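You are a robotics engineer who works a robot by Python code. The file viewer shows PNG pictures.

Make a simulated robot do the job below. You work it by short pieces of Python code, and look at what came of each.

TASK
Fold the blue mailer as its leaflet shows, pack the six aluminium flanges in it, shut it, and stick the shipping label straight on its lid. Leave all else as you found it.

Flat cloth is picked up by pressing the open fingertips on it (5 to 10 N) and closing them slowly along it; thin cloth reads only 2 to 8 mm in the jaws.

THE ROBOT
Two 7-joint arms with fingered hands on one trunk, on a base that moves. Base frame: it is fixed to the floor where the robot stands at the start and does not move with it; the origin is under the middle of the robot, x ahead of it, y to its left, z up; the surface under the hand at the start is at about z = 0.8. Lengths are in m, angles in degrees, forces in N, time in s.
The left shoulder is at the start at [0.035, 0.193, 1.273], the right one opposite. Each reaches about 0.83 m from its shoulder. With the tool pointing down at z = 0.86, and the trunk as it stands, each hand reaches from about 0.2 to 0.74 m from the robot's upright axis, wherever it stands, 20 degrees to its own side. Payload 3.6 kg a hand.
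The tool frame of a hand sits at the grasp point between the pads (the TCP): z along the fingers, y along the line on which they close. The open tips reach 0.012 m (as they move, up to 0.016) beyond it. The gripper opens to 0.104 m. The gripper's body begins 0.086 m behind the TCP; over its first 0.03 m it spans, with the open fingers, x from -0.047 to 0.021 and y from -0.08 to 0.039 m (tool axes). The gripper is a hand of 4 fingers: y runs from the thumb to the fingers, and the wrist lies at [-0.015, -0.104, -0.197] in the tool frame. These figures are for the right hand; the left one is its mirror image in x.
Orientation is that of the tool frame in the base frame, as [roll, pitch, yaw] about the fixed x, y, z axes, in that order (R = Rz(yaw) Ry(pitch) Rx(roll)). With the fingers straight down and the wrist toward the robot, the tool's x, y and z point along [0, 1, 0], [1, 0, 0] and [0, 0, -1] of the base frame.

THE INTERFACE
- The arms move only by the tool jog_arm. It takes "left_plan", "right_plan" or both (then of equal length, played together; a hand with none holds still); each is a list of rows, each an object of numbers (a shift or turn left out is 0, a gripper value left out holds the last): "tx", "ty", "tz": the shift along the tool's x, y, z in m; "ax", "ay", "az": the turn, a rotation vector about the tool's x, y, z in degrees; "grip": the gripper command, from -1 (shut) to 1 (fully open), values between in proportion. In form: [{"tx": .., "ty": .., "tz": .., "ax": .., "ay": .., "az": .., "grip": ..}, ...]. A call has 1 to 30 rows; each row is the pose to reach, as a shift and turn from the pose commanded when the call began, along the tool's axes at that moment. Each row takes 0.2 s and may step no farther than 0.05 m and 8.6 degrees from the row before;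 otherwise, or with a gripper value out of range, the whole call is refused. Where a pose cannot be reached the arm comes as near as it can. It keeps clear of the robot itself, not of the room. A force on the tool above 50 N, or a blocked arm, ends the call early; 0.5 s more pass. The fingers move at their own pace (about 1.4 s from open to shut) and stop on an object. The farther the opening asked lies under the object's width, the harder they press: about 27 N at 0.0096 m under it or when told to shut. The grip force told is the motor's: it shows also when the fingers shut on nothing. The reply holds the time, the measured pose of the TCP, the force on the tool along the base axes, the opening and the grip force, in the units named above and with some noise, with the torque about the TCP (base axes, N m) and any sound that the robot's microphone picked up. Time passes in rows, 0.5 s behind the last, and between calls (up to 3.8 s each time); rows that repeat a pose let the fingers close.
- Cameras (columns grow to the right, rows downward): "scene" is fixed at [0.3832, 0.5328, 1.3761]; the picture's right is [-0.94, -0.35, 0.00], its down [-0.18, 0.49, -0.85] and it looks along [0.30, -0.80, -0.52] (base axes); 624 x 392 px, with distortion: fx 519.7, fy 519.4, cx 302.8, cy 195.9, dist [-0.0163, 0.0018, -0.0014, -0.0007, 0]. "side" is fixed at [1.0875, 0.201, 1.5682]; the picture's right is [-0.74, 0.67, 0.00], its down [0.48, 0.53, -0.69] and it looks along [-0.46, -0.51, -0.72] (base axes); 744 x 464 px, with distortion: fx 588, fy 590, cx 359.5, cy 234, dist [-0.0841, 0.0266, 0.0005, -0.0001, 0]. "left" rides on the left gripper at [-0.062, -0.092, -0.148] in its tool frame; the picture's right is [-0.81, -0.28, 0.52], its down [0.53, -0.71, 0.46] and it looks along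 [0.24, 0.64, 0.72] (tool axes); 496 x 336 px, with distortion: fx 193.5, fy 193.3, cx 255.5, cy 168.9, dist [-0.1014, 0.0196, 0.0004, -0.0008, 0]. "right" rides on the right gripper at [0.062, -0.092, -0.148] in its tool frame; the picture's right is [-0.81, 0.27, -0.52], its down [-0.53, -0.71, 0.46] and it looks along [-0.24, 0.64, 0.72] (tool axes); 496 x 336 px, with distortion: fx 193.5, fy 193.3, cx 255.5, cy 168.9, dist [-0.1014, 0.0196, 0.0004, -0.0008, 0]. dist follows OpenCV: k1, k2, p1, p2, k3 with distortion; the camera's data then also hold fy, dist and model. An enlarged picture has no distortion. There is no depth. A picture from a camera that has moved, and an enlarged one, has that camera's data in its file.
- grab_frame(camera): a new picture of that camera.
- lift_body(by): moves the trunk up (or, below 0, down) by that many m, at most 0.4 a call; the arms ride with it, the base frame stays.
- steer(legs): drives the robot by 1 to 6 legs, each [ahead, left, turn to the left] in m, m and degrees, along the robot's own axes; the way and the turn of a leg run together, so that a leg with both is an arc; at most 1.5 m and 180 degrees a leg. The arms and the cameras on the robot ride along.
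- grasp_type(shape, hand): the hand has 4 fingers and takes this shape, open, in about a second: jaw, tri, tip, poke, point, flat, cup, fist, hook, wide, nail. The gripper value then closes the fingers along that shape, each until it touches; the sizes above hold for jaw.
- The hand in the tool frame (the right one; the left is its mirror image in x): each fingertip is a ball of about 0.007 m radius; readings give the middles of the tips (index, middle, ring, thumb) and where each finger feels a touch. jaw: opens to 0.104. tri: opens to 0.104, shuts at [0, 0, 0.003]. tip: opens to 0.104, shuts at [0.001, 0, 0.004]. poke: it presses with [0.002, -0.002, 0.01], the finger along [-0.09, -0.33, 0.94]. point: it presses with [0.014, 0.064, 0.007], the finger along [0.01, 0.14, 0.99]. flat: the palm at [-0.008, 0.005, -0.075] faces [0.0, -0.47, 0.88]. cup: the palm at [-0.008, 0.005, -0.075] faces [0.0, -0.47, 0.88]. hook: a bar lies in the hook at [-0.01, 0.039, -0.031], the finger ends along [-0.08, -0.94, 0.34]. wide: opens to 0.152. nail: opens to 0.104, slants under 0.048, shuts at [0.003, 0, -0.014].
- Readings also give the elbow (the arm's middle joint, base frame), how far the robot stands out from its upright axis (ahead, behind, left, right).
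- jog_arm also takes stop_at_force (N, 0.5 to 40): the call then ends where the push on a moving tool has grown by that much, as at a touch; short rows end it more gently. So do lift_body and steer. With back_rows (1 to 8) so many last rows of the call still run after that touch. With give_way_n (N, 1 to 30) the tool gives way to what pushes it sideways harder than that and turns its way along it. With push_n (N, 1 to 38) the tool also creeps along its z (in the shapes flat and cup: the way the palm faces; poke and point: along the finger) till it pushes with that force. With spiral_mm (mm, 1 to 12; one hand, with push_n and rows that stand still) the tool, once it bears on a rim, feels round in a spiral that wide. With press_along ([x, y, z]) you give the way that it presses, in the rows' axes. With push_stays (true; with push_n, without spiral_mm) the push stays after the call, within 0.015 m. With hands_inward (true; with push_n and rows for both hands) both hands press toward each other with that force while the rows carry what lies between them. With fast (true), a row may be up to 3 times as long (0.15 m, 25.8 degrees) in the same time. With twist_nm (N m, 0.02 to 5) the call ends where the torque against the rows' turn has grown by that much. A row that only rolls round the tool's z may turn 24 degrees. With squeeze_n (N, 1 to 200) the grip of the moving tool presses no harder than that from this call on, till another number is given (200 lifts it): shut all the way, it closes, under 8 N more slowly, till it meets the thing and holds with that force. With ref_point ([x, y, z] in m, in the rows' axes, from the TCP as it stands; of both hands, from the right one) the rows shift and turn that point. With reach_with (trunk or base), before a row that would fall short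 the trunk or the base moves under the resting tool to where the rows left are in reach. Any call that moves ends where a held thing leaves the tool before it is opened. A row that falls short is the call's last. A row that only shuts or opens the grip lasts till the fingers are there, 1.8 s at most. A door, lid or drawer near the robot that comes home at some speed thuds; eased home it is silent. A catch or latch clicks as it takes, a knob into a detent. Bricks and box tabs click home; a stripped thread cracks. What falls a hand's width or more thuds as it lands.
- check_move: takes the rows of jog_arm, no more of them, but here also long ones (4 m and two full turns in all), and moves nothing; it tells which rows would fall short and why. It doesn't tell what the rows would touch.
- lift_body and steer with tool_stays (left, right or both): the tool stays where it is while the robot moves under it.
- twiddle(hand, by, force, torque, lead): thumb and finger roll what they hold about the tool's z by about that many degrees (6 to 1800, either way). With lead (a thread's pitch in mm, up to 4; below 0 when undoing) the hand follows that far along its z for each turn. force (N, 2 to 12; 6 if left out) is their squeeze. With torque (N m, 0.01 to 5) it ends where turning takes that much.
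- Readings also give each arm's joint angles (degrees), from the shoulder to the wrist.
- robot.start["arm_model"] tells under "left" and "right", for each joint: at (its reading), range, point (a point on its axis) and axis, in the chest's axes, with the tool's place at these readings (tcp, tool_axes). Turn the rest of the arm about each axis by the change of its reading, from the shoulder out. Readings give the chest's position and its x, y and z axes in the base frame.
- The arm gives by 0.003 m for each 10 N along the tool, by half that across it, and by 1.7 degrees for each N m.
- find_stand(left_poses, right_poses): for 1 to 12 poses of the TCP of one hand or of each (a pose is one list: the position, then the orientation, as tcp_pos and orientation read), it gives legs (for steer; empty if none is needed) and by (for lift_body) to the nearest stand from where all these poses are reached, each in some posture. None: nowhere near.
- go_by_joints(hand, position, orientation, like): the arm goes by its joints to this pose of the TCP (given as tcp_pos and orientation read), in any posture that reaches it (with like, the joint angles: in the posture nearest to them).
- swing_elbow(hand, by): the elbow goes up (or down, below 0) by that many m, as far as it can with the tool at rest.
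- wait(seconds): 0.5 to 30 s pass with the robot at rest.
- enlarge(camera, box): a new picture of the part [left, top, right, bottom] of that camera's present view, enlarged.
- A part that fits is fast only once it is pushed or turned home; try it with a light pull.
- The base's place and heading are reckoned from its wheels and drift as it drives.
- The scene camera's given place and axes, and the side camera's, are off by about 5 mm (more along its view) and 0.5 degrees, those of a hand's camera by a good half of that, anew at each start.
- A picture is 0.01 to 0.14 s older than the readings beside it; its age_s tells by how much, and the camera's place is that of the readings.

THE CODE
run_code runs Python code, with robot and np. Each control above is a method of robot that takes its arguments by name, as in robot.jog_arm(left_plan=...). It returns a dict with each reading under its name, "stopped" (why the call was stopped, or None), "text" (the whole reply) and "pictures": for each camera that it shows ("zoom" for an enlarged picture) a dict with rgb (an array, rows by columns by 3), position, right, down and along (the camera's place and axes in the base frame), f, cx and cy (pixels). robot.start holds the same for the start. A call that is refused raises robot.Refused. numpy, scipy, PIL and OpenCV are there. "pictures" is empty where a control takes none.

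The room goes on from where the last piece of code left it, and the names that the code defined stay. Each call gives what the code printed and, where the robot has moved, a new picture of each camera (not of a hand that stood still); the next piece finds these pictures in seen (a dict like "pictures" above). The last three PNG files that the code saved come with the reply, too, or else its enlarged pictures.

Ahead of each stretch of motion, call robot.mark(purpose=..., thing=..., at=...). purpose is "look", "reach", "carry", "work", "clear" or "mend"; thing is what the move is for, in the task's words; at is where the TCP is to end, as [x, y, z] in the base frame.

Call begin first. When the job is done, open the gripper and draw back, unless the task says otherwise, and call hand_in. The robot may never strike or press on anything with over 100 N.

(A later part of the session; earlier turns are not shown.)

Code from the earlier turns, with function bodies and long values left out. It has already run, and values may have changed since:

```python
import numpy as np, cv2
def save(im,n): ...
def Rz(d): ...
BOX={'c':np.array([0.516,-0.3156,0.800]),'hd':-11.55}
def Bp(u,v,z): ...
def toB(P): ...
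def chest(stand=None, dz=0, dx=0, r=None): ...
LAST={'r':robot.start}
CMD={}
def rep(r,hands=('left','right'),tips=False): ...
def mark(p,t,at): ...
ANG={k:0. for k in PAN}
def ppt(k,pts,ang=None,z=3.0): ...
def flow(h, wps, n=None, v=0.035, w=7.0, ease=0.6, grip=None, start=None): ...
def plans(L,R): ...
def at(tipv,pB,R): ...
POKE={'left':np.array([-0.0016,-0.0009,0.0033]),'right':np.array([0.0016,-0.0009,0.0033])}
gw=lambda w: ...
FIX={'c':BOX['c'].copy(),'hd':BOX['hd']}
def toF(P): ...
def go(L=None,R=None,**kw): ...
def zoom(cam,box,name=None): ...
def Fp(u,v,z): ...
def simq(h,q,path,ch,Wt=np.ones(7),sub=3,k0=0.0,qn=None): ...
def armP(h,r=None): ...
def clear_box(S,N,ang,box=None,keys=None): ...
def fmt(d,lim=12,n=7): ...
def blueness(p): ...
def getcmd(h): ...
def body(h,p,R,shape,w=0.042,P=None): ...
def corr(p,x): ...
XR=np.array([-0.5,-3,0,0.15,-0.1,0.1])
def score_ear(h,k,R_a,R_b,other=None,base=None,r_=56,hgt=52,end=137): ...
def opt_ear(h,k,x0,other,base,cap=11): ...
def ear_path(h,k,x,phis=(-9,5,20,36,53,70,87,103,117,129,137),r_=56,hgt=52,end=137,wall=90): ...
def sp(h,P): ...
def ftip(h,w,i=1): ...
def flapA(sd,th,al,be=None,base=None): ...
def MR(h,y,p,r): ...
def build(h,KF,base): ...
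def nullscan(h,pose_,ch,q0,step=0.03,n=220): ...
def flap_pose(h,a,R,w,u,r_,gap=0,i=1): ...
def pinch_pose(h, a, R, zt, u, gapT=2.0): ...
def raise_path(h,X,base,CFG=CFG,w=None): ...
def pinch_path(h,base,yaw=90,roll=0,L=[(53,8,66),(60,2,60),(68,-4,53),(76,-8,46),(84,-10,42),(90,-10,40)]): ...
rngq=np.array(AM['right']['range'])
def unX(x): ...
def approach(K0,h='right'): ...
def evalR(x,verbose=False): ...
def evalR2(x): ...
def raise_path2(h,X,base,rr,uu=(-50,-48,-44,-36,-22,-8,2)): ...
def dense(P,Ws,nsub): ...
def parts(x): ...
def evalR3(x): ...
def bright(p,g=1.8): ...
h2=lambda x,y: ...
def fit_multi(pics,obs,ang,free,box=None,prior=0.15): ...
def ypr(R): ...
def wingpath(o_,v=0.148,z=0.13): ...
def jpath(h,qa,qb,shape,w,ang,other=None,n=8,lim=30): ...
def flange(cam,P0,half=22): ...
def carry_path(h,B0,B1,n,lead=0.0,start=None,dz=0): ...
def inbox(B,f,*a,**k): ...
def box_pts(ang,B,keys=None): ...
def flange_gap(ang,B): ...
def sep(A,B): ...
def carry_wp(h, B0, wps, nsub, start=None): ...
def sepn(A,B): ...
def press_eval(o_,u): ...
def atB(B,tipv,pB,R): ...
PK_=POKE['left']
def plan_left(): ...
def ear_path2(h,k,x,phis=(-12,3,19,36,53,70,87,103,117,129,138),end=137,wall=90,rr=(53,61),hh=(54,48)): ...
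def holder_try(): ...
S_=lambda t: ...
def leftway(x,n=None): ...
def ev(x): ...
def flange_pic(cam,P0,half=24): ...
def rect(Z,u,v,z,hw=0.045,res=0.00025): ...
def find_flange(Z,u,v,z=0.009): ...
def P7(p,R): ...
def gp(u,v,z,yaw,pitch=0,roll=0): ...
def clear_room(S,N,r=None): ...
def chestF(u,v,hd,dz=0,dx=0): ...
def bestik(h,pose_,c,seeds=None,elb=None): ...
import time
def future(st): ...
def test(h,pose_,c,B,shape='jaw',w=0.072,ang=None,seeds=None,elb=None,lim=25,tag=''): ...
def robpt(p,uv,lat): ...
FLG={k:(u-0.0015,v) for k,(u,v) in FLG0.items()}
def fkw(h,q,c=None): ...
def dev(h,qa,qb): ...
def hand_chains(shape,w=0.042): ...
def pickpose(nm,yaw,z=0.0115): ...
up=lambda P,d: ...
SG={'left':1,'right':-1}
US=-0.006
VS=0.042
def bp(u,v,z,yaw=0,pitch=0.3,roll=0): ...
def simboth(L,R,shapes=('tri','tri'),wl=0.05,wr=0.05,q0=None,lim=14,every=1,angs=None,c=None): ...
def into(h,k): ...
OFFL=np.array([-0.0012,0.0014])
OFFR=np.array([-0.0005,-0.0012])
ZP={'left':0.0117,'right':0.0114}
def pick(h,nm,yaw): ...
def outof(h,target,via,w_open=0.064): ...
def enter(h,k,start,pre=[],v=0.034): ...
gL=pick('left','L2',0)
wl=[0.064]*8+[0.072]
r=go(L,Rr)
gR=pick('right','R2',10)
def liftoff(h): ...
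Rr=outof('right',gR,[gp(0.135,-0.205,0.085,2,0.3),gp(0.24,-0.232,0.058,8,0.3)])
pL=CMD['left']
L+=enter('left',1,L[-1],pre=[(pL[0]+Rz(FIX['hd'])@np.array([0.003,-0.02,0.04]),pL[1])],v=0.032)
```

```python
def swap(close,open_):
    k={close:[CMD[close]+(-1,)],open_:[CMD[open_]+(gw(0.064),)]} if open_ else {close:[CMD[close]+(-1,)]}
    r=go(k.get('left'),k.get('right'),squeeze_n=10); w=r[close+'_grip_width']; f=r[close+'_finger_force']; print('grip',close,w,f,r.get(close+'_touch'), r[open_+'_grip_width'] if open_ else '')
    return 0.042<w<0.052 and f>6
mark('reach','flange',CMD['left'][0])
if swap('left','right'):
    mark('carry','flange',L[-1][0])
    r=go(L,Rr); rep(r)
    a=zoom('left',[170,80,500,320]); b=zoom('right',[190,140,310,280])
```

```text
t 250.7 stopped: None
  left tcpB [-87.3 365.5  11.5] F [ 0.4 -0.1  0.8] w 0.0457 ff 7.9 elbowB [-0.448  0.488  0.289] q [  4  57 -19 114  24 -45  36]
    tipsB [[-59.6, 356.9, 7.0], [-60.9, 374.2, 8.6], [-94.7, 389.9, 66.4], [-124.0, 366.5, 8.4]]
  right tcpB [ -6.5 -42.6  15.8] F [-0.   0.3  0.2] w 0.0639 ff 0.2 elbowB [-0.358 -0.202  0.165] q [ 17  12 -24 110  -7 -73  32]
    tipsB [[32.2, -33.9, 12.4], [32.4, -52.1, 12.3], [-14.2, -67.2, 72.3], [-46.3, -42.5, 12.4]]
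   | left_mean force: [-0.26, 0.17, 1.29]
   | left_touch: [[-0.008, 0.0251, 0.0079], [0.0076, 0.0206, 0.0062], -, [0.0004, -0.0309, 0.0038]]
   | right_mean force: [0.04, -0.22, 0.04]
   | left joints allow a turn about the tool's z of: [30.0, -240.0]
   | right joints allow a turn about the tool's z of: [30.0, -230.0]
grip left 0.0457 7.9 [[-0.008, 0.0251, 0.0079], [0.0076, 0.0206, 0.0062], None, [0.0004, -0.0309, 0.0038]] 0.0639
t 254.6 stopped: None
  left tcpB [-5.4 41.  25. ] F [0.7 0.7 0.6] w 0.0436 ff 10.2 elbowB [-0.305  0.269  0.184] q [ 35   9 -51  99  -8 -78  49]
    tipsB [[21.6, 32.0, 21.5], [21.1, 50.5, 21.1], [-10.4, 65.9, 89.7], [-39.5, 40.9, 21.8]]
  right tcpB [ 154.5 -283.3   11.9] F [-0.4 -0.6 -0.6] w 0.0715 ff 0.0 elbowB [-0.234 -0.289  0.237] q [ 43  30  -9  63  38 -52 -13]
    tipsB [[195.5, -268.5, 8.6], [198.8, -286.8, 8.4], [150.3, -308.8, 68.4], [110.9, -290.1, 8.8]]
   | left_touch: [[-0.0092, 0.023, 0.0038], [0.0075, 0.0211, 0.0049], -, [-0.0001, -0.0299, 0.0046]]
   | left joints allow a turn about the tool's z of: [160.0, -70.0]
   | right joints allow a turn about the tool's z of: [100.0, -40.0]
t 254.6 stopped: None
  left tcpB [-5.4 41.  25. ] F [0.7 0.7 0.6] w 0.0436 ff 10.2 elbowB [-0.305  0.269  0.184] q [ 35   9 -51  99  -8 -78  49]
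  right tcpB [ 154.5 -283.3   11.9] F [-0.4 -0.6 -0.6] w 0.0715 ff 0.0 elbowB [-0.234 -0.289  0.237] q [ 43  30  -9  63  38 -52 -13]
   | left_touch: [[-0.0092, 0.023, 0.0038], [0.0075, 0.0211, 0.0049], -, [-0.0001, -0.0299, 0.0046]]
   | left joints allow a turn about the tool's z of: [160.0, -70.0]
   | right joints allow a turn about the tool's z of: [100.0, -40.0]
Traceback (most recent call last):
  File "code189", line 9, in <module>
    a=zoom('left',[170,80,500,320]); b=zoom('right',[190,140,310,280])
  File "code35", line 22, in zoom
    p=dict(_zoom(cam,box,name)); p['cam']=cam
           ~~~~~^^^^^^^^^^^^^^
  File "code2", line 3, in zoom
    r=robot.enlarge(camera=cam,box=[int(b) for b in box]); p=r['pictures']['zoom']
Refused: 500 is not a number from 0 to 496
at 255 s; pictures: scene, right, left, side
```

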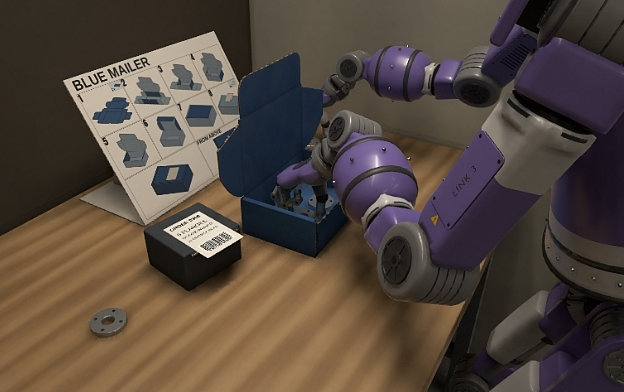

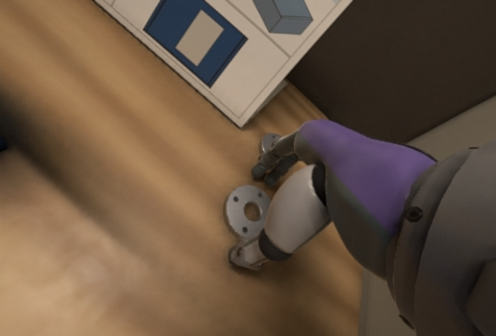

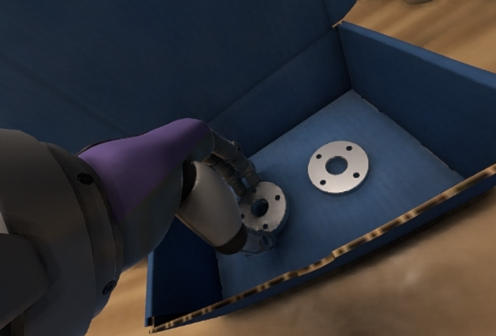

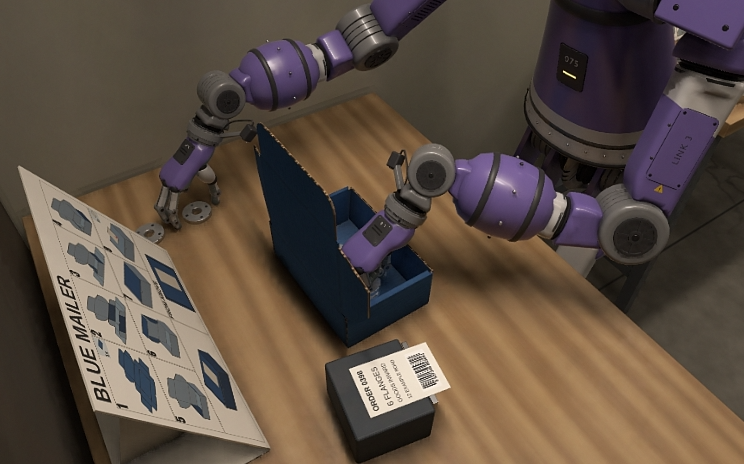

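```python
a=zoom('left',[215,150,315,270]); b=zoom('right',[190,140,310,280])
gL=pick('left','L3',15)
L=outof('left',gL,[gp(0.075,0.33,0.098,4,0.3),gp(0.15,0.44,0.07,12,0.3)])
Rr=liftoff('right'); pR=CMD['right']
Rr+=enter('right',1,Rr[-1],pre=[gp(0.27,-0.230,0.05,9,0.3),gp(0.135,-0.205,0.088,2,0.3)],v=0.032)
FLG.pop('R2')
qe=simboth(L,Rr,wl=[0.064]*8+[0.072],lim=22)
print(robot.check_move(**plans(L,Rr))['text'][:100])
```

```text
0 hh207 L [-7 42 45] [ 36   9 -51 102  -7 -82  48] e0 elb [-164  318  184] lid/index1:18 lid/index0:18 back/index1:19 
        R [ 154 -284   14] [ 42  30  -9  64  38 -53 -13] e0 elb [ -82 -240  240] 
1 hh208 L [-8 42 67] [ 37   9 -50 105  -6 -86  47] e0 elb [-159  318  186] lid/index1:19 lid/index0:19 lid/middle0:21 
        R [ 154 -284   21] [ 42  30  -9  65  38 -54 -12] e0 elb [ -83 -242  240] 
2 hh229 L [-13  58  91] [ 37  11 -48 111  -4 -90  46] e0 elb [-158  329  188]  
        R [ 142 -287   33] [ 39  32  -7  71  38 -56  -9] e0 elb [ -96 -252  238] 
3 hh262 L [-21  86 101] [ 36  15 -46 116  -1 -92  44] e0 elb [-167  352  189] spL/middle2:17 inL/middle2:17 
        R [ 126 -290   45] [ 36  34  -6  78  38 -59  -6] e0 elb [-113 -263  235] 
4 hh287 L [-35 117 102] [ 33  20 -43 122   1 -91  44] e0 elb [-186  379  191] spL/middle2:13 spL/index2:13 spL/thumb3:13 
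        R [ 105 -293   55] [ 31  36  -3  85  38 -61  -3] e0 elb [-133 -274  233] 
5 hh312 L [-49 153 103] [ 29  27 -40 127   5 -89  43] e0 elb [-209  411  197] disp/middle2:19 
        R [  76 -292   65] [ 24  37   0  94  37 -64   2] e0 elb [-161 -285  229] 
6 hh333 L [-56 192 103] [ 26  33 -35 129   9 -86  43] e0 elb [-229  441  209] disp/index2:13 disp/middle2:14 
        R [  42 -288   73] [ 17  38   3 103  35 -66   7] e0 elb [-193 -293  227] 
7 hh353 L [-59 234 101] [ 22  39 -29 130  14 -81  42] e0 elb [-250  471  226] disp/index2:17 disp/middle2:18 
        R [   9 -278   81] [ 10  38   7 112  33 -68  11] e0 elb [-223 -296  225] 
8 hh370 L [-61 272  98] [ 19  45 -24 129  19 -76  42] e0 elb [-267  495  245] disp/index2:16 disp/middle2:17 
        R [ -15 -265   87] [  5  36   8 119  29 -71  15] e0 elb [-242 -292  221] 
9 hh376 L [-52 307  93] [ 17  48 -21 125  22 -72  41] e0 elb [-274  508  257] disp/index2:13 
        R [ -29 -242   93] [  4  34   7 124  26 -74  18] e0 elb [-250 -285  216] 
10 hh372 L [-29 342  85] [ 19  49 -19 118  25 -68  39] e0 elb [-267  512  263]  
        R [ -42 -207   99] [  4  32   2 130  20 -78  22] e0 elb [-252 -270  206] 
11 hh365 L [  0 370  76] [ 24  48 -19 110  27 -65  36] e0 elb [-250  509  261]  
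        R [ -51 -170  102] [  6  28  -3 133  14 -82  25] e0 elb [-250 -251  195] 
12 hh353 L [ 26 386  67] [ 29  46 -21 102  28 -63  33] e0 elb [-229  502  257]  
        R [ -47 -139  102] [  9  25  -9 133   9 -85  26] e0 elb [-237 -230  185] spR/index2:15 sideR/index2:15 inR/index2:19
13 hh337 L [ 53 398  58] [ 34  43 -22  94  28 -61  30] e0 elb [-207  492  254]  
        R [ -30 -109  101] [ 15  21 -14 129   4 -87  27] e0 elb [-213 -206  177] spR/middle2:10 sideR/middle2:12 inR/middle2:12
14 hh323 L [ 78 407  49] [ 39  40 -24  85  28 -59  27] e0 elb [-184  482  254]  
        R [-15 -82 100] [ 19  17 -18 126   1 -88  28] e0 elb [-194 -184  173] inR/middle2:19 spR/middle2:19
15 hh310 L [101 414  40] [ 43  37 -25  77  28 -56  24] e0 elb [-162  471  255] L3/middle2:20 L3/index2:21 
        R [ -9 -57  90] [ 20  14 -22 122  -3 -87  29] e0 elb [-188 -166  170] 
16 hh304 L [120 417  34] [ 47  34 -26  70  28 -54  22] e0 elb [-142  460  257] L3/middle2:20 L3/thumb3:20 L3/index2:21 
        R [ -6 -42  69] [ 20  13 -24 118  -5 -84  31] e0 elb [-190 -157  167] lid/index1:20 lid/index0:20 lid/middle0:22
17 hh303 L [120 417  20] [ 47  33 -27  67  28 -51  22] e0 elb [-141  456  254] L3/thumb3:11 L3/middle2:12 L3/index2:12 
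        R [ -6 -42  50] [ 19  13 -24 115  -6 -80  32] e0 elb [-197 -158  167] lid/index1:20 lid/index0:20 lid/middle0:22
18 hh303 L [120 417  12] [ 47  33 -27  66  28 -50  21] e0 elb [-140  453  253] L3/thumb3:9 L3/middle2:10 L3/index2:11 
        R [ -6 -42  32] [ 18  13 -25 113  -7 -76  32] e0 elb [-201 -158  166] base/middle2:18 base/index2:19 base/thumb3:19
19 hh302 L [120 417  12] [ 47  33 -27  66  28 -50  21] e0 elb [-140  453  253] L3/thumb3:9 L3/middle2:10 L3/index2:11 
        R [ -6 -42  27] [ 18  13 -25 112  -7 -75  32] e0 elb [-203 -158  166] base/middle2:13 base/index2:14 base/thumb3:14
20 hh302 L [120 417  12] [ 47  33 -27  66  28 -50  21] e0 elb [-140  453  253] L3/thumb3:9 L3/middle2:10 L3/index2:11 
        R [ -6 -42  24] [ 18  13 -25 111  -7 -75  33] e0 elb [-203 -158  166] base/middle2:10 base/index2:11 base/thumb3:11
every row is in reach
left fingertips at the last pose, as now bent (base frame): [[0.882, 0.102, 0.
at 255 s; pictures: scene, side, 690_zoom.png, 691_zoom.png
```

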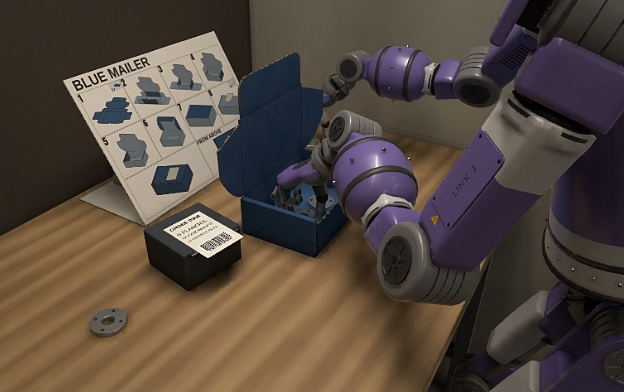

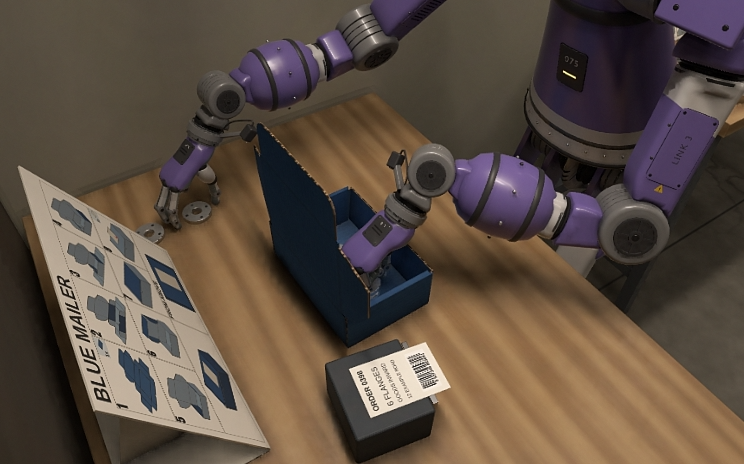

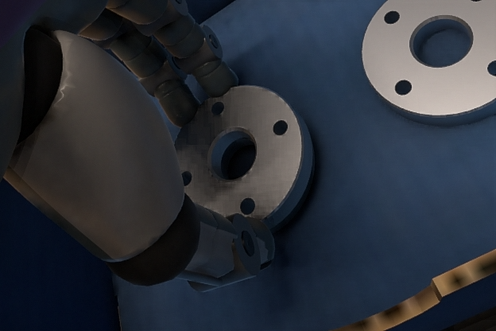

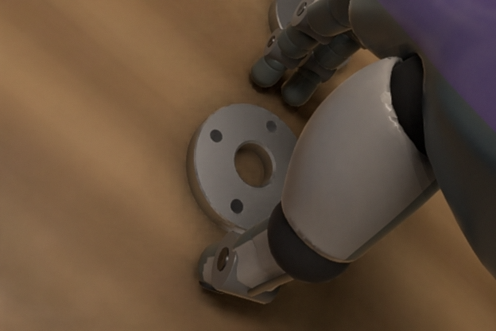

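```python
L=outof('left',gL,[gp(0.068,0.335,0.102,4,0.3),gp(0.145,0.445,0.073,12,0.3)])
mark('reach','flange',CMD['right'][0])
if swap('right','left'):
    mark('carry','flange',Rr[-1][0])
    r=go(L,Rr); rep(r)
    a=zoom('left',[200,140,320,280]); b=zoom('right',[100,100,320,280])
```

```text
t 256.1 stopped: None
  left tcpB [-6.4 42.3 23. ] F [ 0.6  0.7 -0.4] w 0.0647 ff 0.1 elbowB [-0.303  0.268  0.18 ] q [ 35   9 -51  99  -8 -78  49]
    tipsB [[33.0, 33.5, 18.6], [32.2, 51.9, 19.1], [-13.8, 67.1, 78.4], [-46.0, 43.6, 20.2]]
  right tcpB [ 154.1 -283.8   11.8] F [-1.5 -0.1  1.9] w 0.0467 ff 10.0 elbowB [-0.234 -0.289  0.237] q [ 43  30  -9  63  38 -52 -13]
    tipsB [[181.8, -270.1, 8.2], [184.0, -289.5, 7.5], [150.4, -309.9, 69.5], [120.9, -288.8, 8.8]]
   | left_mean force: [-0.09, 0.17, 0.04]
   | right_mean force: [-0.03, 0.18, 0.32]
   | right_touch: [[0.006, 0.0232, 0.0039], [-0.008, 0.0252, 0.004], -, [0.0007, -0.0303, 0.006]]
   | left joints allow a turn about the tool's z of: [160.0, -70.0]
   | right joints allow a turn about the tool's z of: [100.0, -40.0]
grip right 0.0467 10.0 [[0.006, 0.0232, 0.0039], [-0.008, 0.0252, 0.004], None, [0.0007, -0.0303, 0.006]] 0.0647
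t 260.7 stopped: None
  left tcpB [119.6 418.1  10. ] F [0.  0.6 3.5] w 0.0716 ff 0.0 elbowB [-0.271  0.402  0.254] q [ 47  32 -26  66  27 -50  21]
    tipsB [[162.9, 419.3, 6.2], [159.1, 436.7, 6.4], [106.8, 440.1, 65.6], [77.1, 408.2, 6.7]]
  right tcpB [ -6.  -42.2  23.5] F [ 0.2 -0.6  1.5] w 0.0448 ff 10.0 elbowB [-0.35  -0.206  0.164] q [ 18  13 -25 111  -7 -75  32]
    tipsB [[22.4, -33.5, 20.0], [22.9, -51.9, 19.2], [-10.9, -67.2, 89.4], [-39.6, -42.5, 20.5]]
   | left_touch: [-, [0.0098, 0.0429, 0.0118], -, [-0.0035, -0.0483, 0.0111]]
   | right_touch: [[0.0068, 0.0236, 0.004], [-0.008, 0.0235, 0.0044], -, [0.0005, -0.027, 0.0041]]
   | left joints allow a turn about the tool's z of: [50.0, -80.0]
   | right joints allow a turn about the tool's z of: [40.0, -230.0]
t 260.7 stopped: None
  left tcpB [119.6 418.1  10. ] F [0.  0.6 3.5] w 0.0716 ff 0.0 elbowB [-0.271  0.402  0.254] q [ 47  32 -26  66  27 -50  21]
  right tcpB [ -6.  -42.2  23.5] F [ 0.2 -0.6  1.5] w 0.0448 ff 10.0 elbowB [-0.35  -0.206  0.164] q [ 18  13 -25 111  -7 -75  32]
   | left_touch: [-, [0.0098, 0.0429, 0.0118], -, [-0.0035, -0.0483, 0.0111]]
   | right_touch: [[0.0068, 0.0236, 0.004], [-0.008, 0.0235, 0.0044], -, [0.0005, -0.027, 0.0041]]
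   | left joints allow a turn about the tool's z of: [50.0, -80.0]
   | right joints allow a turn about the tool's z of: [40.0, -230.0]
at 261 s; pictures: scene, right, left, side, 696_zoom.png, 697_zoom.png
```

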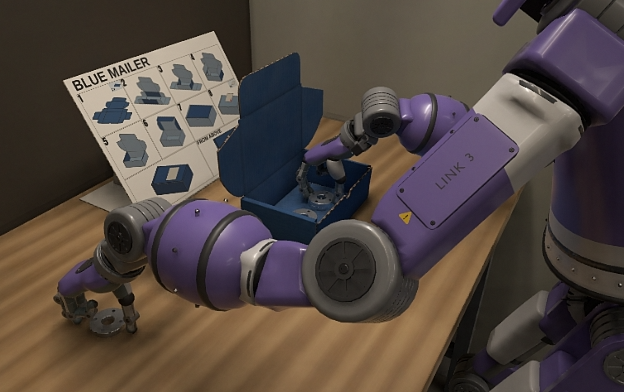

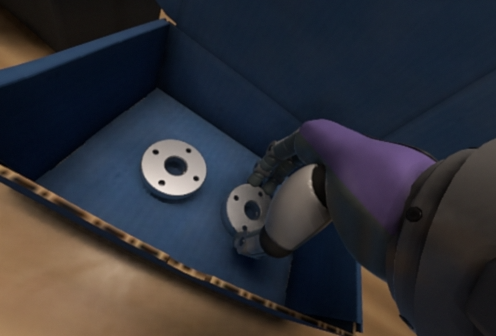

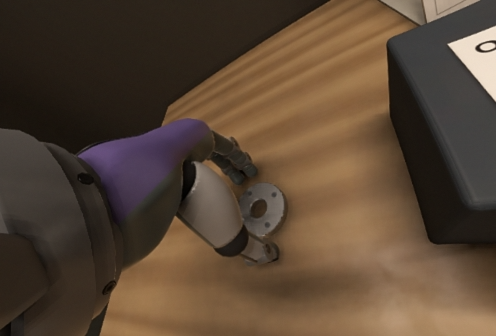

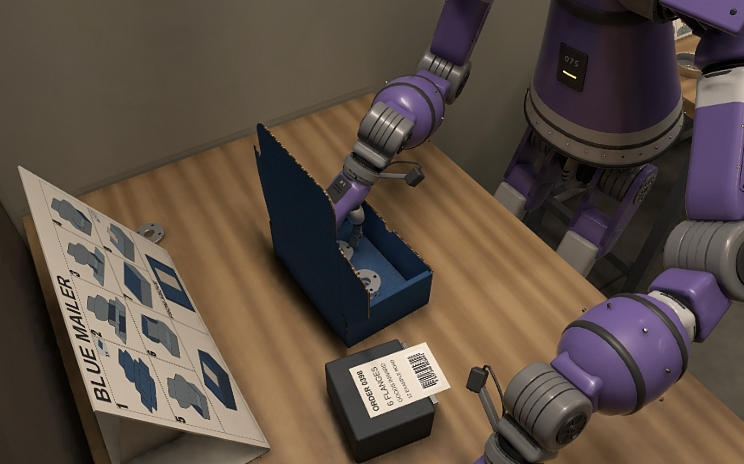

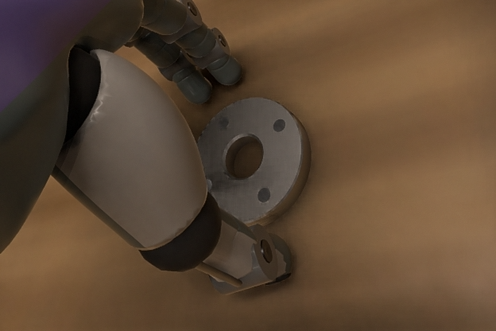

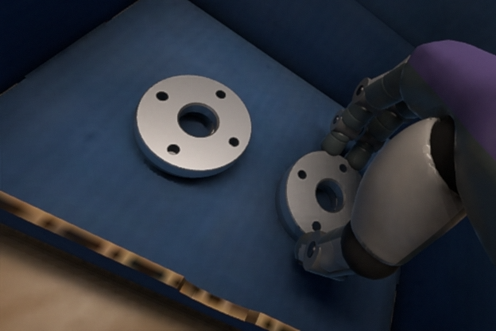

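```python
c0=chest(r=LAST['r']); print(toF(armP('right')[1]))
for dz in (0,-0.03,-0.05,-0.07):
    c=(c0[0]+[0,0,dz],c0[1])
    for y in (-15,-5):
        test('right',pick('right','R3',y),c,BOX,'tri',seeds=[[65,22,-15,40,30,-45,0]],tag=f'{dz} {y}',lim=8)
        P=pick('right','R3',y); e,q,PP=bestik('right',P,c,[[65,22,-15,40,30,-45,0]]); S,N=body('right',P[0],P[1],'tri',0.072,PP); print('         ',fmt(clear_box(S,N,ANG),30),fmt({k:v for k,v in clear_room(S,N).items() if k[0] in('leaf','wall')},30))
for y in (-15,-5):
    P=pick('right','R3',y); t=robot.check_move(**plans(None,[up(CMD['right'],0.08),gp(0.135,-0.205,0.088,0,0.3),up(P,0.07),up(P,0.04),P]))['text']; print(t[:700])
```

```text
[-0.2432 -0.1039  0.4719]
    0 -15 e4 [ 74  16 -20  11  18 -32  14] elb [  34. -153.  335.] d 0.603 
          wingR/forearm:23 
    0 -5 e7 [ 74  17 -16  11  29 -31  -7] elb [  32. -162.  335.] d 0.603 
           
    -0.03 -15 e0 [ 69  20 -19  29  16 -44  17] elb [  18. -173.  283.] d 0.596 
          wingR/forearm:22 
    -0.03 -5 e0 [ 70  20 -17  25  27 -41  -1] elb [  21. -178.  291.] d 0.598 
           
    -0.05 -15 e0 [ 67  21 -18  37  16 -50  18] elb [  11. -182.  257.] d 0.588 
          wingR/forearm:23 
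    -0.05 -5 e0 [ 68  22 -17  34  26 -47   2] elb [  13. -188.  262.] d 0.591 
           
    -0.07 -15 e0 [ 66  22 -17  42  16 -54  19] elb [   8. -188.  235.] d 0.581 
          wingR/forearm:24 
    -0.07 -5 e0 [ 67  24 -17  40  25 -52   4] elb [   9. -195.  240.] d 0.584 
           
right hand would fall short: row 5 (row 5: the arm is stretched; short by 0.011 m and 0.0 degrees; the last pose is in reach with the trunk moved by -0.1 m; with reach_with the robot looks for a place from which the rows are in reach)
right fingertips at the last pose, as now bent (base frame): [[0.908, -0.602, 0.808], [0.901, -0.619, 0.808], [0.864, -0.619, 0.877], [0.849, -0.584, 0.808]]
right hand would fall short: row 5 (row 5: the arm is stretched; short by 0.018 m and 0.0 degrees; the last pose is in reach with the trunk moved by -0.1 m; with reach_with the robot looks for a place from which the rows are in reach)
right fingertips at the last pose, as now bent (base frame): [[0.908, -0.597, 0.808], [0.905, -0.615, 0.808], [0.868, -0.621, 0.877], [0.847, -0.59, 0.808]]
at 261 s; pictures: scene, side
```

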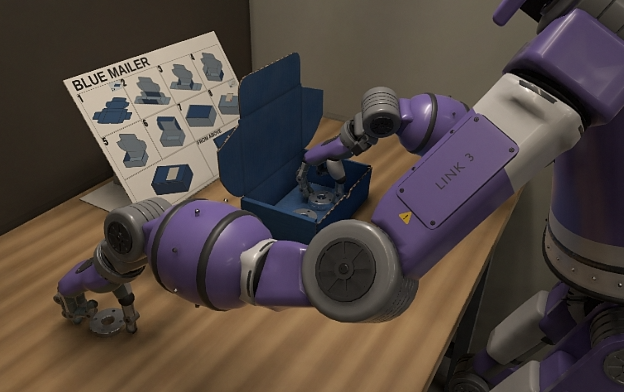

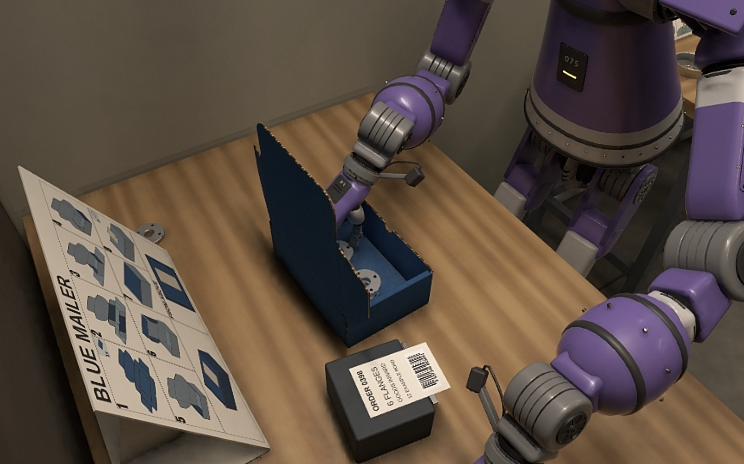

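```python
gR=pick('right','R3',-6); hov=up(gR,0.09)
h='right'; s=-1
Rr=flow(h,[bp(US-0.002,s*VS,0.066),bp(US-0.012,s*0.078,0.101),bp(-0.052,s*0.165,0.103),gp(0.135,-0.205,0.102,2,0.3),gp(0.26,-0.235,0.101,6,0.3),hov],v=0.036,ease=0.5)
Rr=[(x[0],x[1],gw(0.064 if i<6 else 0.072)) for i,x in enumerate(Rr)]
L=liftoff('left')
L+=enter('left',2,L[-1],pre=[gp(0.225,0.474,0.045,14,0.3),gp(0.14,0.445,0.078,12,0.3),gp(0.066,0.335,0.103,4,0.3)],v=0.034)
FLG.pop('L3')
qe=simboth(L,Rr,wr=[0.064]*6+[0.072],lim=22,every=2)
print(robot.check_move(**plans(L,Rr))['text'][:100])
```

```text
0 hh303 L [120 417  15] [ 47  33 -26  66  27 -51  21] e0 elb [-140  452  252]  
        R [ -6 -42  44] [ 19  13 -25 114  -6 -79  32] e0 elb [-198 -158  167] lid/index1:17 lid/index0:17 back/index1:19
2 hh314 L [107 415  35] [ 44  36 -25  74  28 -55  23] e0 elb [-156  465  253]  
        R [-12 -55  89] [ 20  14 -22 122  -3 -87  30] e0 elb [-190 -166  169] 
4 hh353 L [ 66 408  58] [ 36  42 -22  89  29 -60  27] e0 elb [-196  488  255]  
        R [ -35 -112  102] [ 14  22 -14 130   5 -87  28] e0 elb [-217 -210  178] spR/middle2:11 sideR/middle2:13 spR/thumb3:13
6 hh371 L [  9 388  77] [ 25  48 -18 106  28 -64  34] e0 elb [-245  509  262]  
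        R [ -49 -182  103] [  5  30  -1 132  16 -81  24] e0 elb [-250 -260  200] 
8 hh382 L [-47 340  95] [ 16  51 -16 123  26 -69  40] e0 elb [-281  518  268]  
        R [ -20 -257  102] [  5  37   8 123  29 -74  17] e0 elb [-243 -294  223] 
10 hh379 L [-69 271 103] [ 17  45 -23 131  19 -77  42] e0 elb [-273  495  245]  
        R [  41 -291  101] [ 17  40   5 107  36 -70  10] e0 elb [-189 -301  234] 
12 hh337 L [-57 195 102] [ 25  33 -34 129   9 -86  42] e0 elb [-233  442  209] disp/index2:19 disp/middle2:20 
        R [ 119 -295  101] [ 35  37  -4  88  36 -68   3] e0 elb [-116 -278  245] 
14 hh268 L [-37 125 101] [ 32  21 -42 122   2 -91  43] e0 elb [-192  384  191] spL/index2:11 sideL/index2:13 inL/index2:13 
        R [ 181 -288  101] [ 49  31  -9  72  29 -65   5] e0 elb [ -59 -243  260] 
16 hh194 L [-12  71  98] [ 37  12 -47 113  -2 -91  44] e0 elb [-160  337  189]  
        R [ 231 -281  101] [ 61  26 -12  54  24 -60   5] e0 elb [ -12 -210  289] 
18 hh165 L [-6 42 60] [ 36   9 -50 104  -6 -85  47] e0 elb [-161  316  185] lid/index1:20 lid/index0:20 lid/middle0:22 
        R [ 250 -278  101] [ 66  23 -13  45  22 -56   5] e0 elb [   7 -196  307] 
20 hh174 L [-6 42 36] [ 35   9 -51 101  -7 -80  48] e0 elb [-167  316  183] back/index1:20 back/index0:20 lid/index1:20 
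        R [ 250 -278  101] [ 66  23 -13  45  22 -56   5] e0 elb [   7 -196  307] 
21 hh175 L [-6 42 33] [ 35   9 -51 100  -7 -80  48] e0 elb [-168  316  183] base/middle2:19 base/index2:20 back/index1:20 
        R [ 250 -278  101] [ 66  23 -13  45  22 -56   5] e0 elb [   7 -196  307] 
every row is in reach
left fingertips at the last pose, as now bent (base frame): [[0.715, -0.259, 0
at 261 s; pictures: scene, side
```

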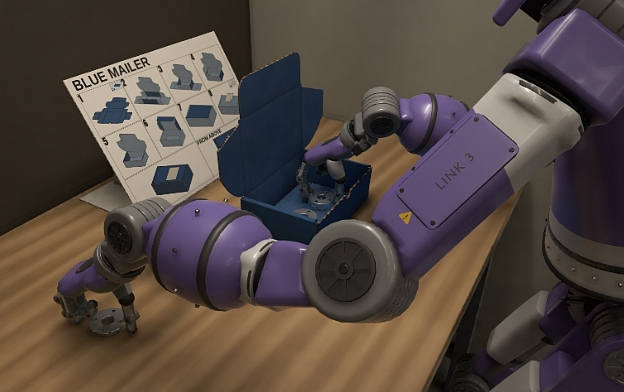

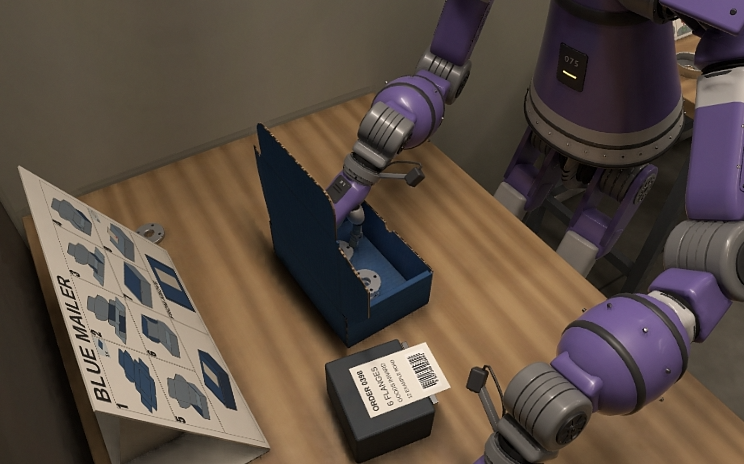

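```python
mark('reach','flange',CMD['left'][0])
if swap('left','right'):
    mark('carry','flange',L[-1][0])
    r=go(L,Rr); rep(r)
    a=zoom('left',[200,120,400,280])
    Zf=corr(flange_pic('right',Fp(*FLG['R3'],0.009)),XR); (uu,vv),s,rb,im=find_flange(Zf,*FLG['R3']); print((uu-FLG['R3'][0])*1000,(vv-FLG['R3'][1])*1000,s,rb); save(im,'o1.png'); save(a['rgb'],'o2.png')
```

```text
t 262.2 stopped: None
  left tcpB [119.7 417.7  10.3] F [-0.4  0.   2.9] w 0.049 ff 9.3 elbowB [-0.271  0.402  0.254] q [ 47  32 -26  66  27 -50  21]
    tipsB [[150.7, 415.9, 6.2], [145.6, 433.0, 7.0], [106.9, 439.8, 65.9], [84.4, 409.7, 7.5]]
  right tcpB [ -6.9 -41.9  24.1] F [ 0.2  0.7 -1. ] w 0.0647 ff 0.0 elbowB [-0.35  -0.206  0.164] q [ 18  13 -25 111  -7 -75  32]
    tipsB [[31.3, -32.4, 20.3], [32.1, -51.0, 20.4], [-13.9, -67.8, 80.9], [-46.6, -41.5, 21.6]]
   | left_mean force: [-0.67, 0.05, 3.24]
   | left_touch: [[-0.0108, 0.028, 0.0081], [0.0101, 0.0243, 0.0067], -, [-0.0015, -0.0364, 0.0078]]
   | right_mean force: [0.13, 0.01, 0.54]
   | left joints allow a turn about the tool's z of: [50.0, -80.0]
   | right joints allow a turn about the tool's z of: [40.0, -230.0]
grip left 0.049 9.3 [[-0.0108, 0.028, 0.0081], [0.0101, 0.0243, 0.0067], None, [-0.0015, -0.0364, 0.0078]] 0.0647
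t 266.9 stopped: stopped in row 21 (left hand): the held thing left the tool; the commanded pose is now the measured one
  left tcpB [-5.8 39.9 50. ] F [-0.2  0.6  0.3] w 0.0221 ff 0.0 elbowB [-0.3    0.267  0.186] q [ 36   8 -50 102  -6 -83  47]
    tipsB [[14.3, 31.0, 46.5], [10.6, 48.9, 45.3], [-13.8, 64.5, 105.0], [-25.3, 40.1, 46.9]]
  right tcpB [ 249.5 -278.6   99.9] F [-0.7  0.3 -0.7] w 0.0726 ff 0.0 elbowB [-0.147 -0.249  0.308] q [ 66  23 -13  44  22 -56   5]
    tipsB [[292.8, -276.2, 96.3], [290.7, -293.1, 96.9], [239.4, -302.3, 156.0], [205.6, -273.0, 96.2]]
   | left joints allow a turn about the tool's z of: [180.0, -70.0]
   | right joints allow a turn about the tool's z of: [50.0, -20.0]
   | stopped in row 21 (left hand): the held thing left the tool; the commanded pose is now the measured one
t 266.9 stopped: stopped in row 21 (left hand): the held thing left the tool; the commanded pose is now the measured one
  left tcpB [-5.8 39.9 50. ] F [-0.2  0.6  0.3] w 0.0221 ff 0.0 elbowB [-0.3    0.267  0.186] q [ 36   8 -50 102  -6 -83  47]
  right tcpB [ 249.5 -278.6   99.9] F [-0.7  0.3 -0.7] w 0.0726 ff 0.0 elbowB [-0.147 -0.249  0.308] q [ 66  23 -13  44  22 -56   5]
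   | left joints allow a turn about the tool's z of: [180.0, -70.0]
   | right joints allow a turn about the tool's z of: [50.0, -20.0]
   | stopped in row 21 (left hand): the held thing left the tool; the commanded pose is now the measured one
-19.50000000000007 -19.000000000000046 0.65377504 19.5
at 267 s; pictures: scene, right, left, side, o1.png, o2.png
```

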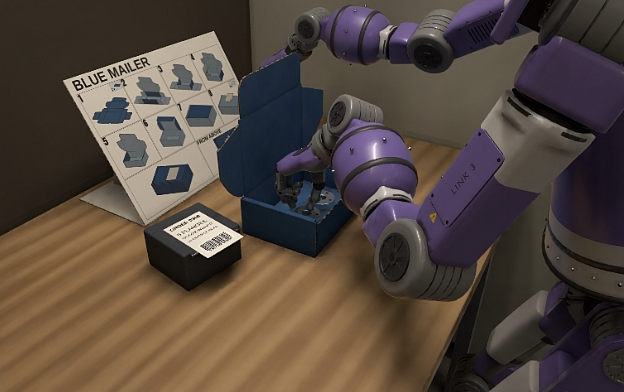

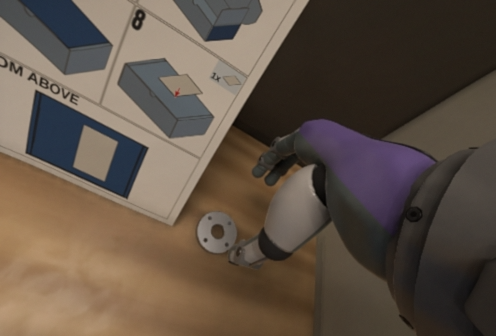

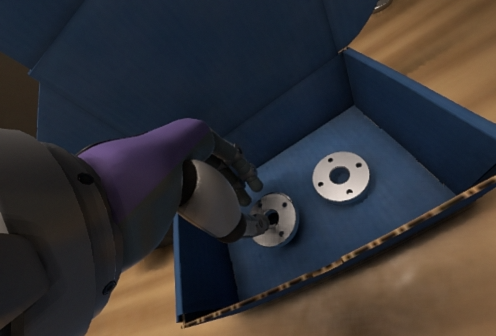

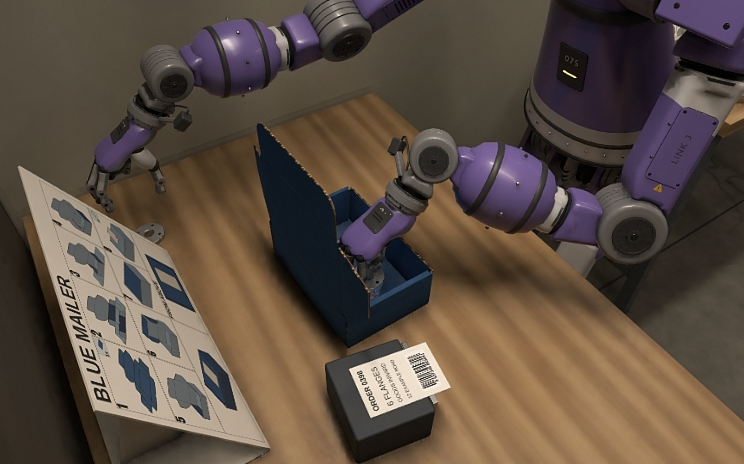

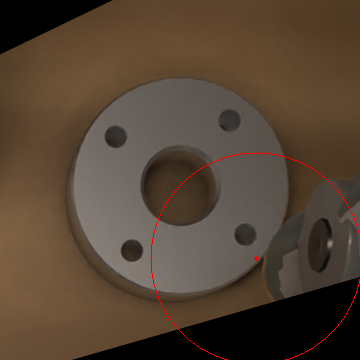

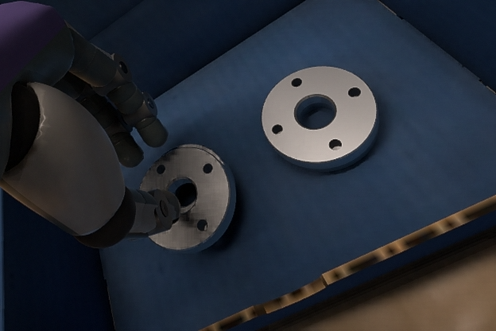

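```python
a=zoom('left',[235,175,320,265]); b=zoom('scene',[270,170,350,230]); c=zoom('side',[340,250,410,310])
save(bright(a,2.0),'o1.png'); save(bright(b,2.0),'o2.png'); save(bright(c,2.0),'o3.png')
# apparent size of the bolt circle for assumed heights
for nm,(u,v) in (('left stack',(US,VS)),('right stack',(US,-VS))):
    for z in (0.012,0.021,0.030):
        P=Bp(u,v,z); F=toF(P); Zf=flange_pic('left',P); (uu,vv),s,rb,im=find_flange(Zf,F[0],F[1],z); print(nm,z,(toB(Fp(uu,vv,z))*1000).round(1),round(float(s),2),rb)
```

```text
Traceback (most recent call last):
  File "code195", line 2, in <module>
    save(bright(a,2.0),'o1.png'); save(bright(b,2.0),'o2.png'); save(bright(c,2.0),'o3.png')
    ~~~~^^^^^^^^^^^^^^^^^^^^^^^^
  File "code4", line 38, in save
    def save(im,n): Image.fromarray(im).save(n)
                    ~~~~~~~~~~~~~~~^^^^
AttributeError: 'dict' object has no attribute '__array_interface__'
at 268 s; pictures: 710_zoom.png, 711_zoom.png, 712_zoom.png
```

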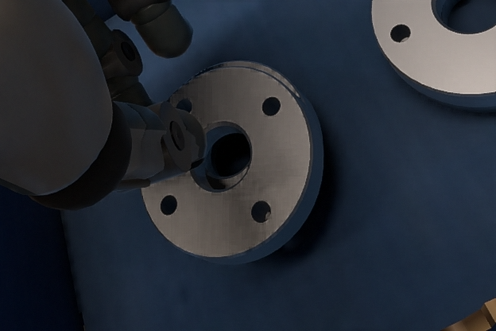

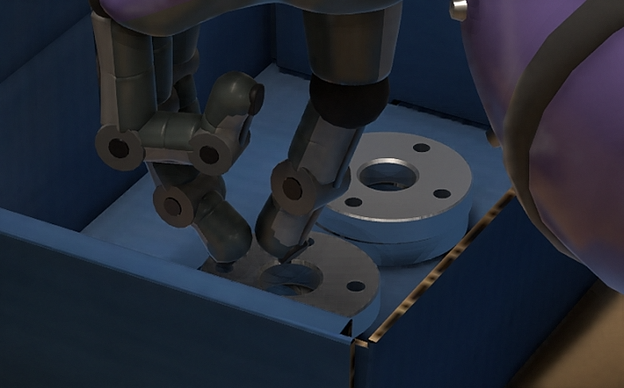

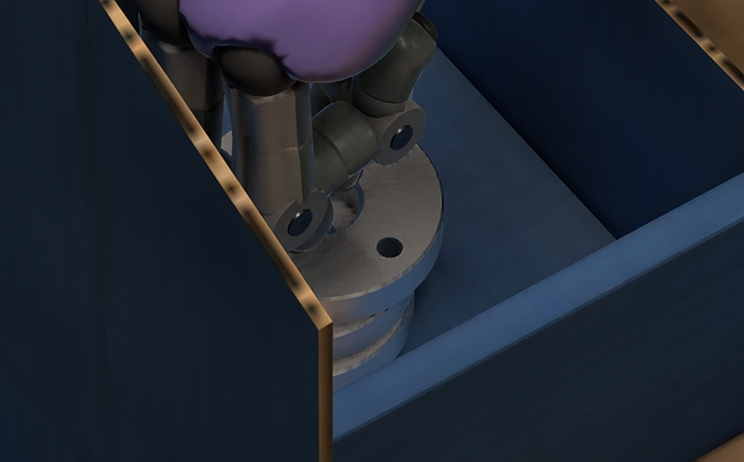

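```python
print(POKE,PK_)
for h in SG: getcmd(h)
STK={'left':[(US-0.004,VS,0.030)],'right':[(US,-VS,0.030)]}
def stack_gap(S,N):
    Q=toB(S[:,:3]); out={}
    for h in STK:
        u,v,z=STK[h][0]; d=np.hypot(np.maximum(np.hypot(Q[:,0]-u,Q[:,1]-v)-0.029,0),np.maximum(Q[:,2]-z,0))-S[:,3]
        for g in set(N[d<0.03]): out[('stack'+h[0],g)]=d[N==g].min()*1000
    return out
TIP={'left':np.array([-0.002,0.0005,0.003]),'right':np.array([0.002,0.0005,0.003])}
def wingpt(h,th,d=48,r=41,off=7.3,lid=0):
    k='wingL' if h=='left' else 'wingR'; a=dict(ANG); a[k]=th; a['lid']=lid
    return ppt(k,[(153+d,SG[h]*(107.5+r))],a,z=-off)[0],a
c0=chest(r=LAST['r']); cL=(c0[0]+[0,0,-0.07],c0[1])
hp=bp(US,-VS,0.0148); e,qh,Ph=bestik('right',hp,cL,[[25,18,-28,118,-2,-88,36]]); HOLD_R=body('right',hp[0],hp[1],'tri',0.062,Ph); print(qh.round(0),toF(Ph[3]))
KEYS=['base','front','back','lid','tuck','sideL','spL','inL','sideR','spR','inR','wingL','wingR']
def sweep_eval(h,x,other,ths=(0,45,90,128),c=None,q0=None,doik=True,verbose=False,d=48,r=41):
    c=c or cL; worst=(99,None); q=q0; pen=0
    for th in ths:
        s=th/128; ang=np.array(x[:3])+(np.array(x[3:6])-np.array(x[:3]))*s; R=MR(h,*ang); P,a=wingpt(h,th,d,r); pose_=at(TIP[h],P,R); PP=None
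        if doik:
            o=simq(h,q,[pose_],c,sub=4,k0=0.15,qn=q0); q,PP,err=o[0]; mg=np.minimum(q-rngq[:,0],rngq[:,1]-q).min(); pen+=err*3000+max(0,12-mg)+max(0,22-abs(q[5]))*0.5+max(0,np.linalg.norm(PP[5]-PP[1])-0.57)*500
        S,N=body(h,pose_[0],pose_[1],'poke',0,PP); m=N!='index2'
        dd=clear_box(S[m],N[m],a,keys=KEYS); dd.update(clear_room(S,N))
        for kk in list(dd):
            if kk[1]=='index1' and kk[0].startswith('wing'): dd[kk]+=8
        if other is not None: dd[('other','')]=(np.linalg.norm(S[:,None,:3]-other[0][None,:,:3],axis=2)-S[:,None,3]-other[0][None,:,3]).min()*1000-10
        k=min(dd,key=dd.get)
        if dd[k]<worst[0]: worst=(dd[k],(th,k))
        if verbose: print(th,ang.round(0),None if not doik else q.round(0).astype(int),None if not doik else (toF(PP[3])*1000).round(0),fmt(dd,28,5))
    return min(worst[0],22)-pen-0.02*np.abs(np.array(x[:3])-np.array(x[3:6])).sum(),worst
t0=time.time()
for x in ([90,45,-30,45,45,-20],[85,30,-50,50,40,-30],[85,30,50,50,40,30]):
    P,a=wingpt('left',0); R=MR('left',*x[:3]); e,q0,PP=bestik('left',at(TIP['left'],P,R),cL,[[50,30,-20,70,0,-40,60],[50,30,-20,70,-120,60,120]]); print(x,round(e,4),q0.round(0))
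    print(sweep_eval('left',x,HOLD_R,q0=q0,verbose=True))
print(time.time()-t0)
```

```text
{'left': array([-0.0016, -0.0009,  0.0033]), 'right': array([ 0.0016, -0.0009,  0.0033])} [-0.0016 -0.0009  0.0033]
[ 24.  18. -28. 120.  -2. -87.  36.] [-0.1698 -0.1788  0.1067]
[90, 45, -30, 45, 45, -20] 0.0 [ 39.  15.  -3.  82. -83.  72.  86.]
0 [ 90.  45. -30.] [ 39  15  -3  82 -83  72  86] [-149.  375.  136.] wingL/middle0:-9 wingL/middle1:-9 wingL/middle2:-8 wingL/ring0:-6 wingL/index0:-0
45 [ 74.  45. -26.] [ 25  14  -1 103 -95  58 100] [-216.  362.  107.] wingL/middle0:-7 wingL/middle1:-6 wingL/index0:-5 wingL/index1:-1 wingL/middle2:3
90 [ 58.  45. -23.] [  15    4   -1  116 -118   50  114] [-262.  301.   90.] wingL/index0:-8 wingL/middle0:-4 wingL/middle1:-4 wingL/index1:-0 wingL/middle2:12
128 [ 45.  45. -20.] [  10  -15   -1  120 -138   49  115] [-278.  201.   98.] wingL/middle0:-2 wingL/middle1:-2 wingL/index0:-1 wingL/index1:7 wingL/ring1:10
(np.float64(-14.117606008690293), (np.float64(-9.125), (0, ('wingL', np.str_('middle0')))))
[85, 30, -50, 50, 40, -30] 0.0 [ 58.  53. -66. 105. -23.   3.  40.]
0 [ 85.  30. -50.] [ 58  53 -66 105 -23   3  40] [-159.  526.  253.] wingL/ring1:-9 wingL/ring0:-9 wingL/ring2:-6 wingL/middle0:-2 wingL/middle1:-2
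45 [ 73.  34. -43.] [ 53  55 -65 116 -21 -13  43] [-179.  531.  246.] wingL/ring0:-9 wingL/middle2:-8 wingL/middle1:-8 wingL/ring1:-6 wingL/middle0:-0
90 [ 60.  37. -36.] [ 47  50 -63 122 -22 -28  45] [-181.  513.  219.] wingL/middle0:-9 wingL/middle1:-9 wingL/index0:-4 wingL/index1:-1 wingL/ring1:2
128 [ 50.  40. -30.] [ 45  42 -62 122 -24 -39  47] [-173.  480.  188.] wingL/middle0:-8 wingL/middle1:-8 wingL/index0:-6 wingL/index1:2 wingL/ring1:5
(np.float64(-24.958723062029982), (np.float64(-9.375), (90, ('wingL', np.str_('middle0')))))
[85, 30, 50, 50, 40, 30] 0.0658 [  84.    6.  -17.   11.   85. -112.  -73.]
0 [85. 30. 50.] [ -13   56    2  144  123 -111   56] [-368.  532.  236.] wingL/thumb3:21 wingL/thumb2:21 wingL/index1:23 wingL/index0:25
45 [73. 34. 43.] [  80    8  -17   12   94 -111  -75] [  1. 342. 289.] wingL/index0:14 wingL/middle0:16 wingL/middle1:16 lid/middle0:18 lid/middle1:18
90 [60. 37. 36.] [ 52  11  -6  63  94 -94 -54] [-88. 357. 170.] wingL/middle0:-2 wingL/middle1:-2 lid/middle0:1 lid/middle1:1 wingL/index0:3
128 [50. 40. 30.] [ 40   6   0  83  85 -81 -49] [-138.  330.  129.] wingL/middle0:-9 wingL/middle1:-9 lid/ring1:-7 lid/ring0:-7 wingL/ring1:-6
(np.float64(-1764.8163185056342), (np.float64(-9.125), (128, ('wingL', np.str_('middle0')))))
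8.092508792877197
at 268 s; pictures: scene, left, side
```

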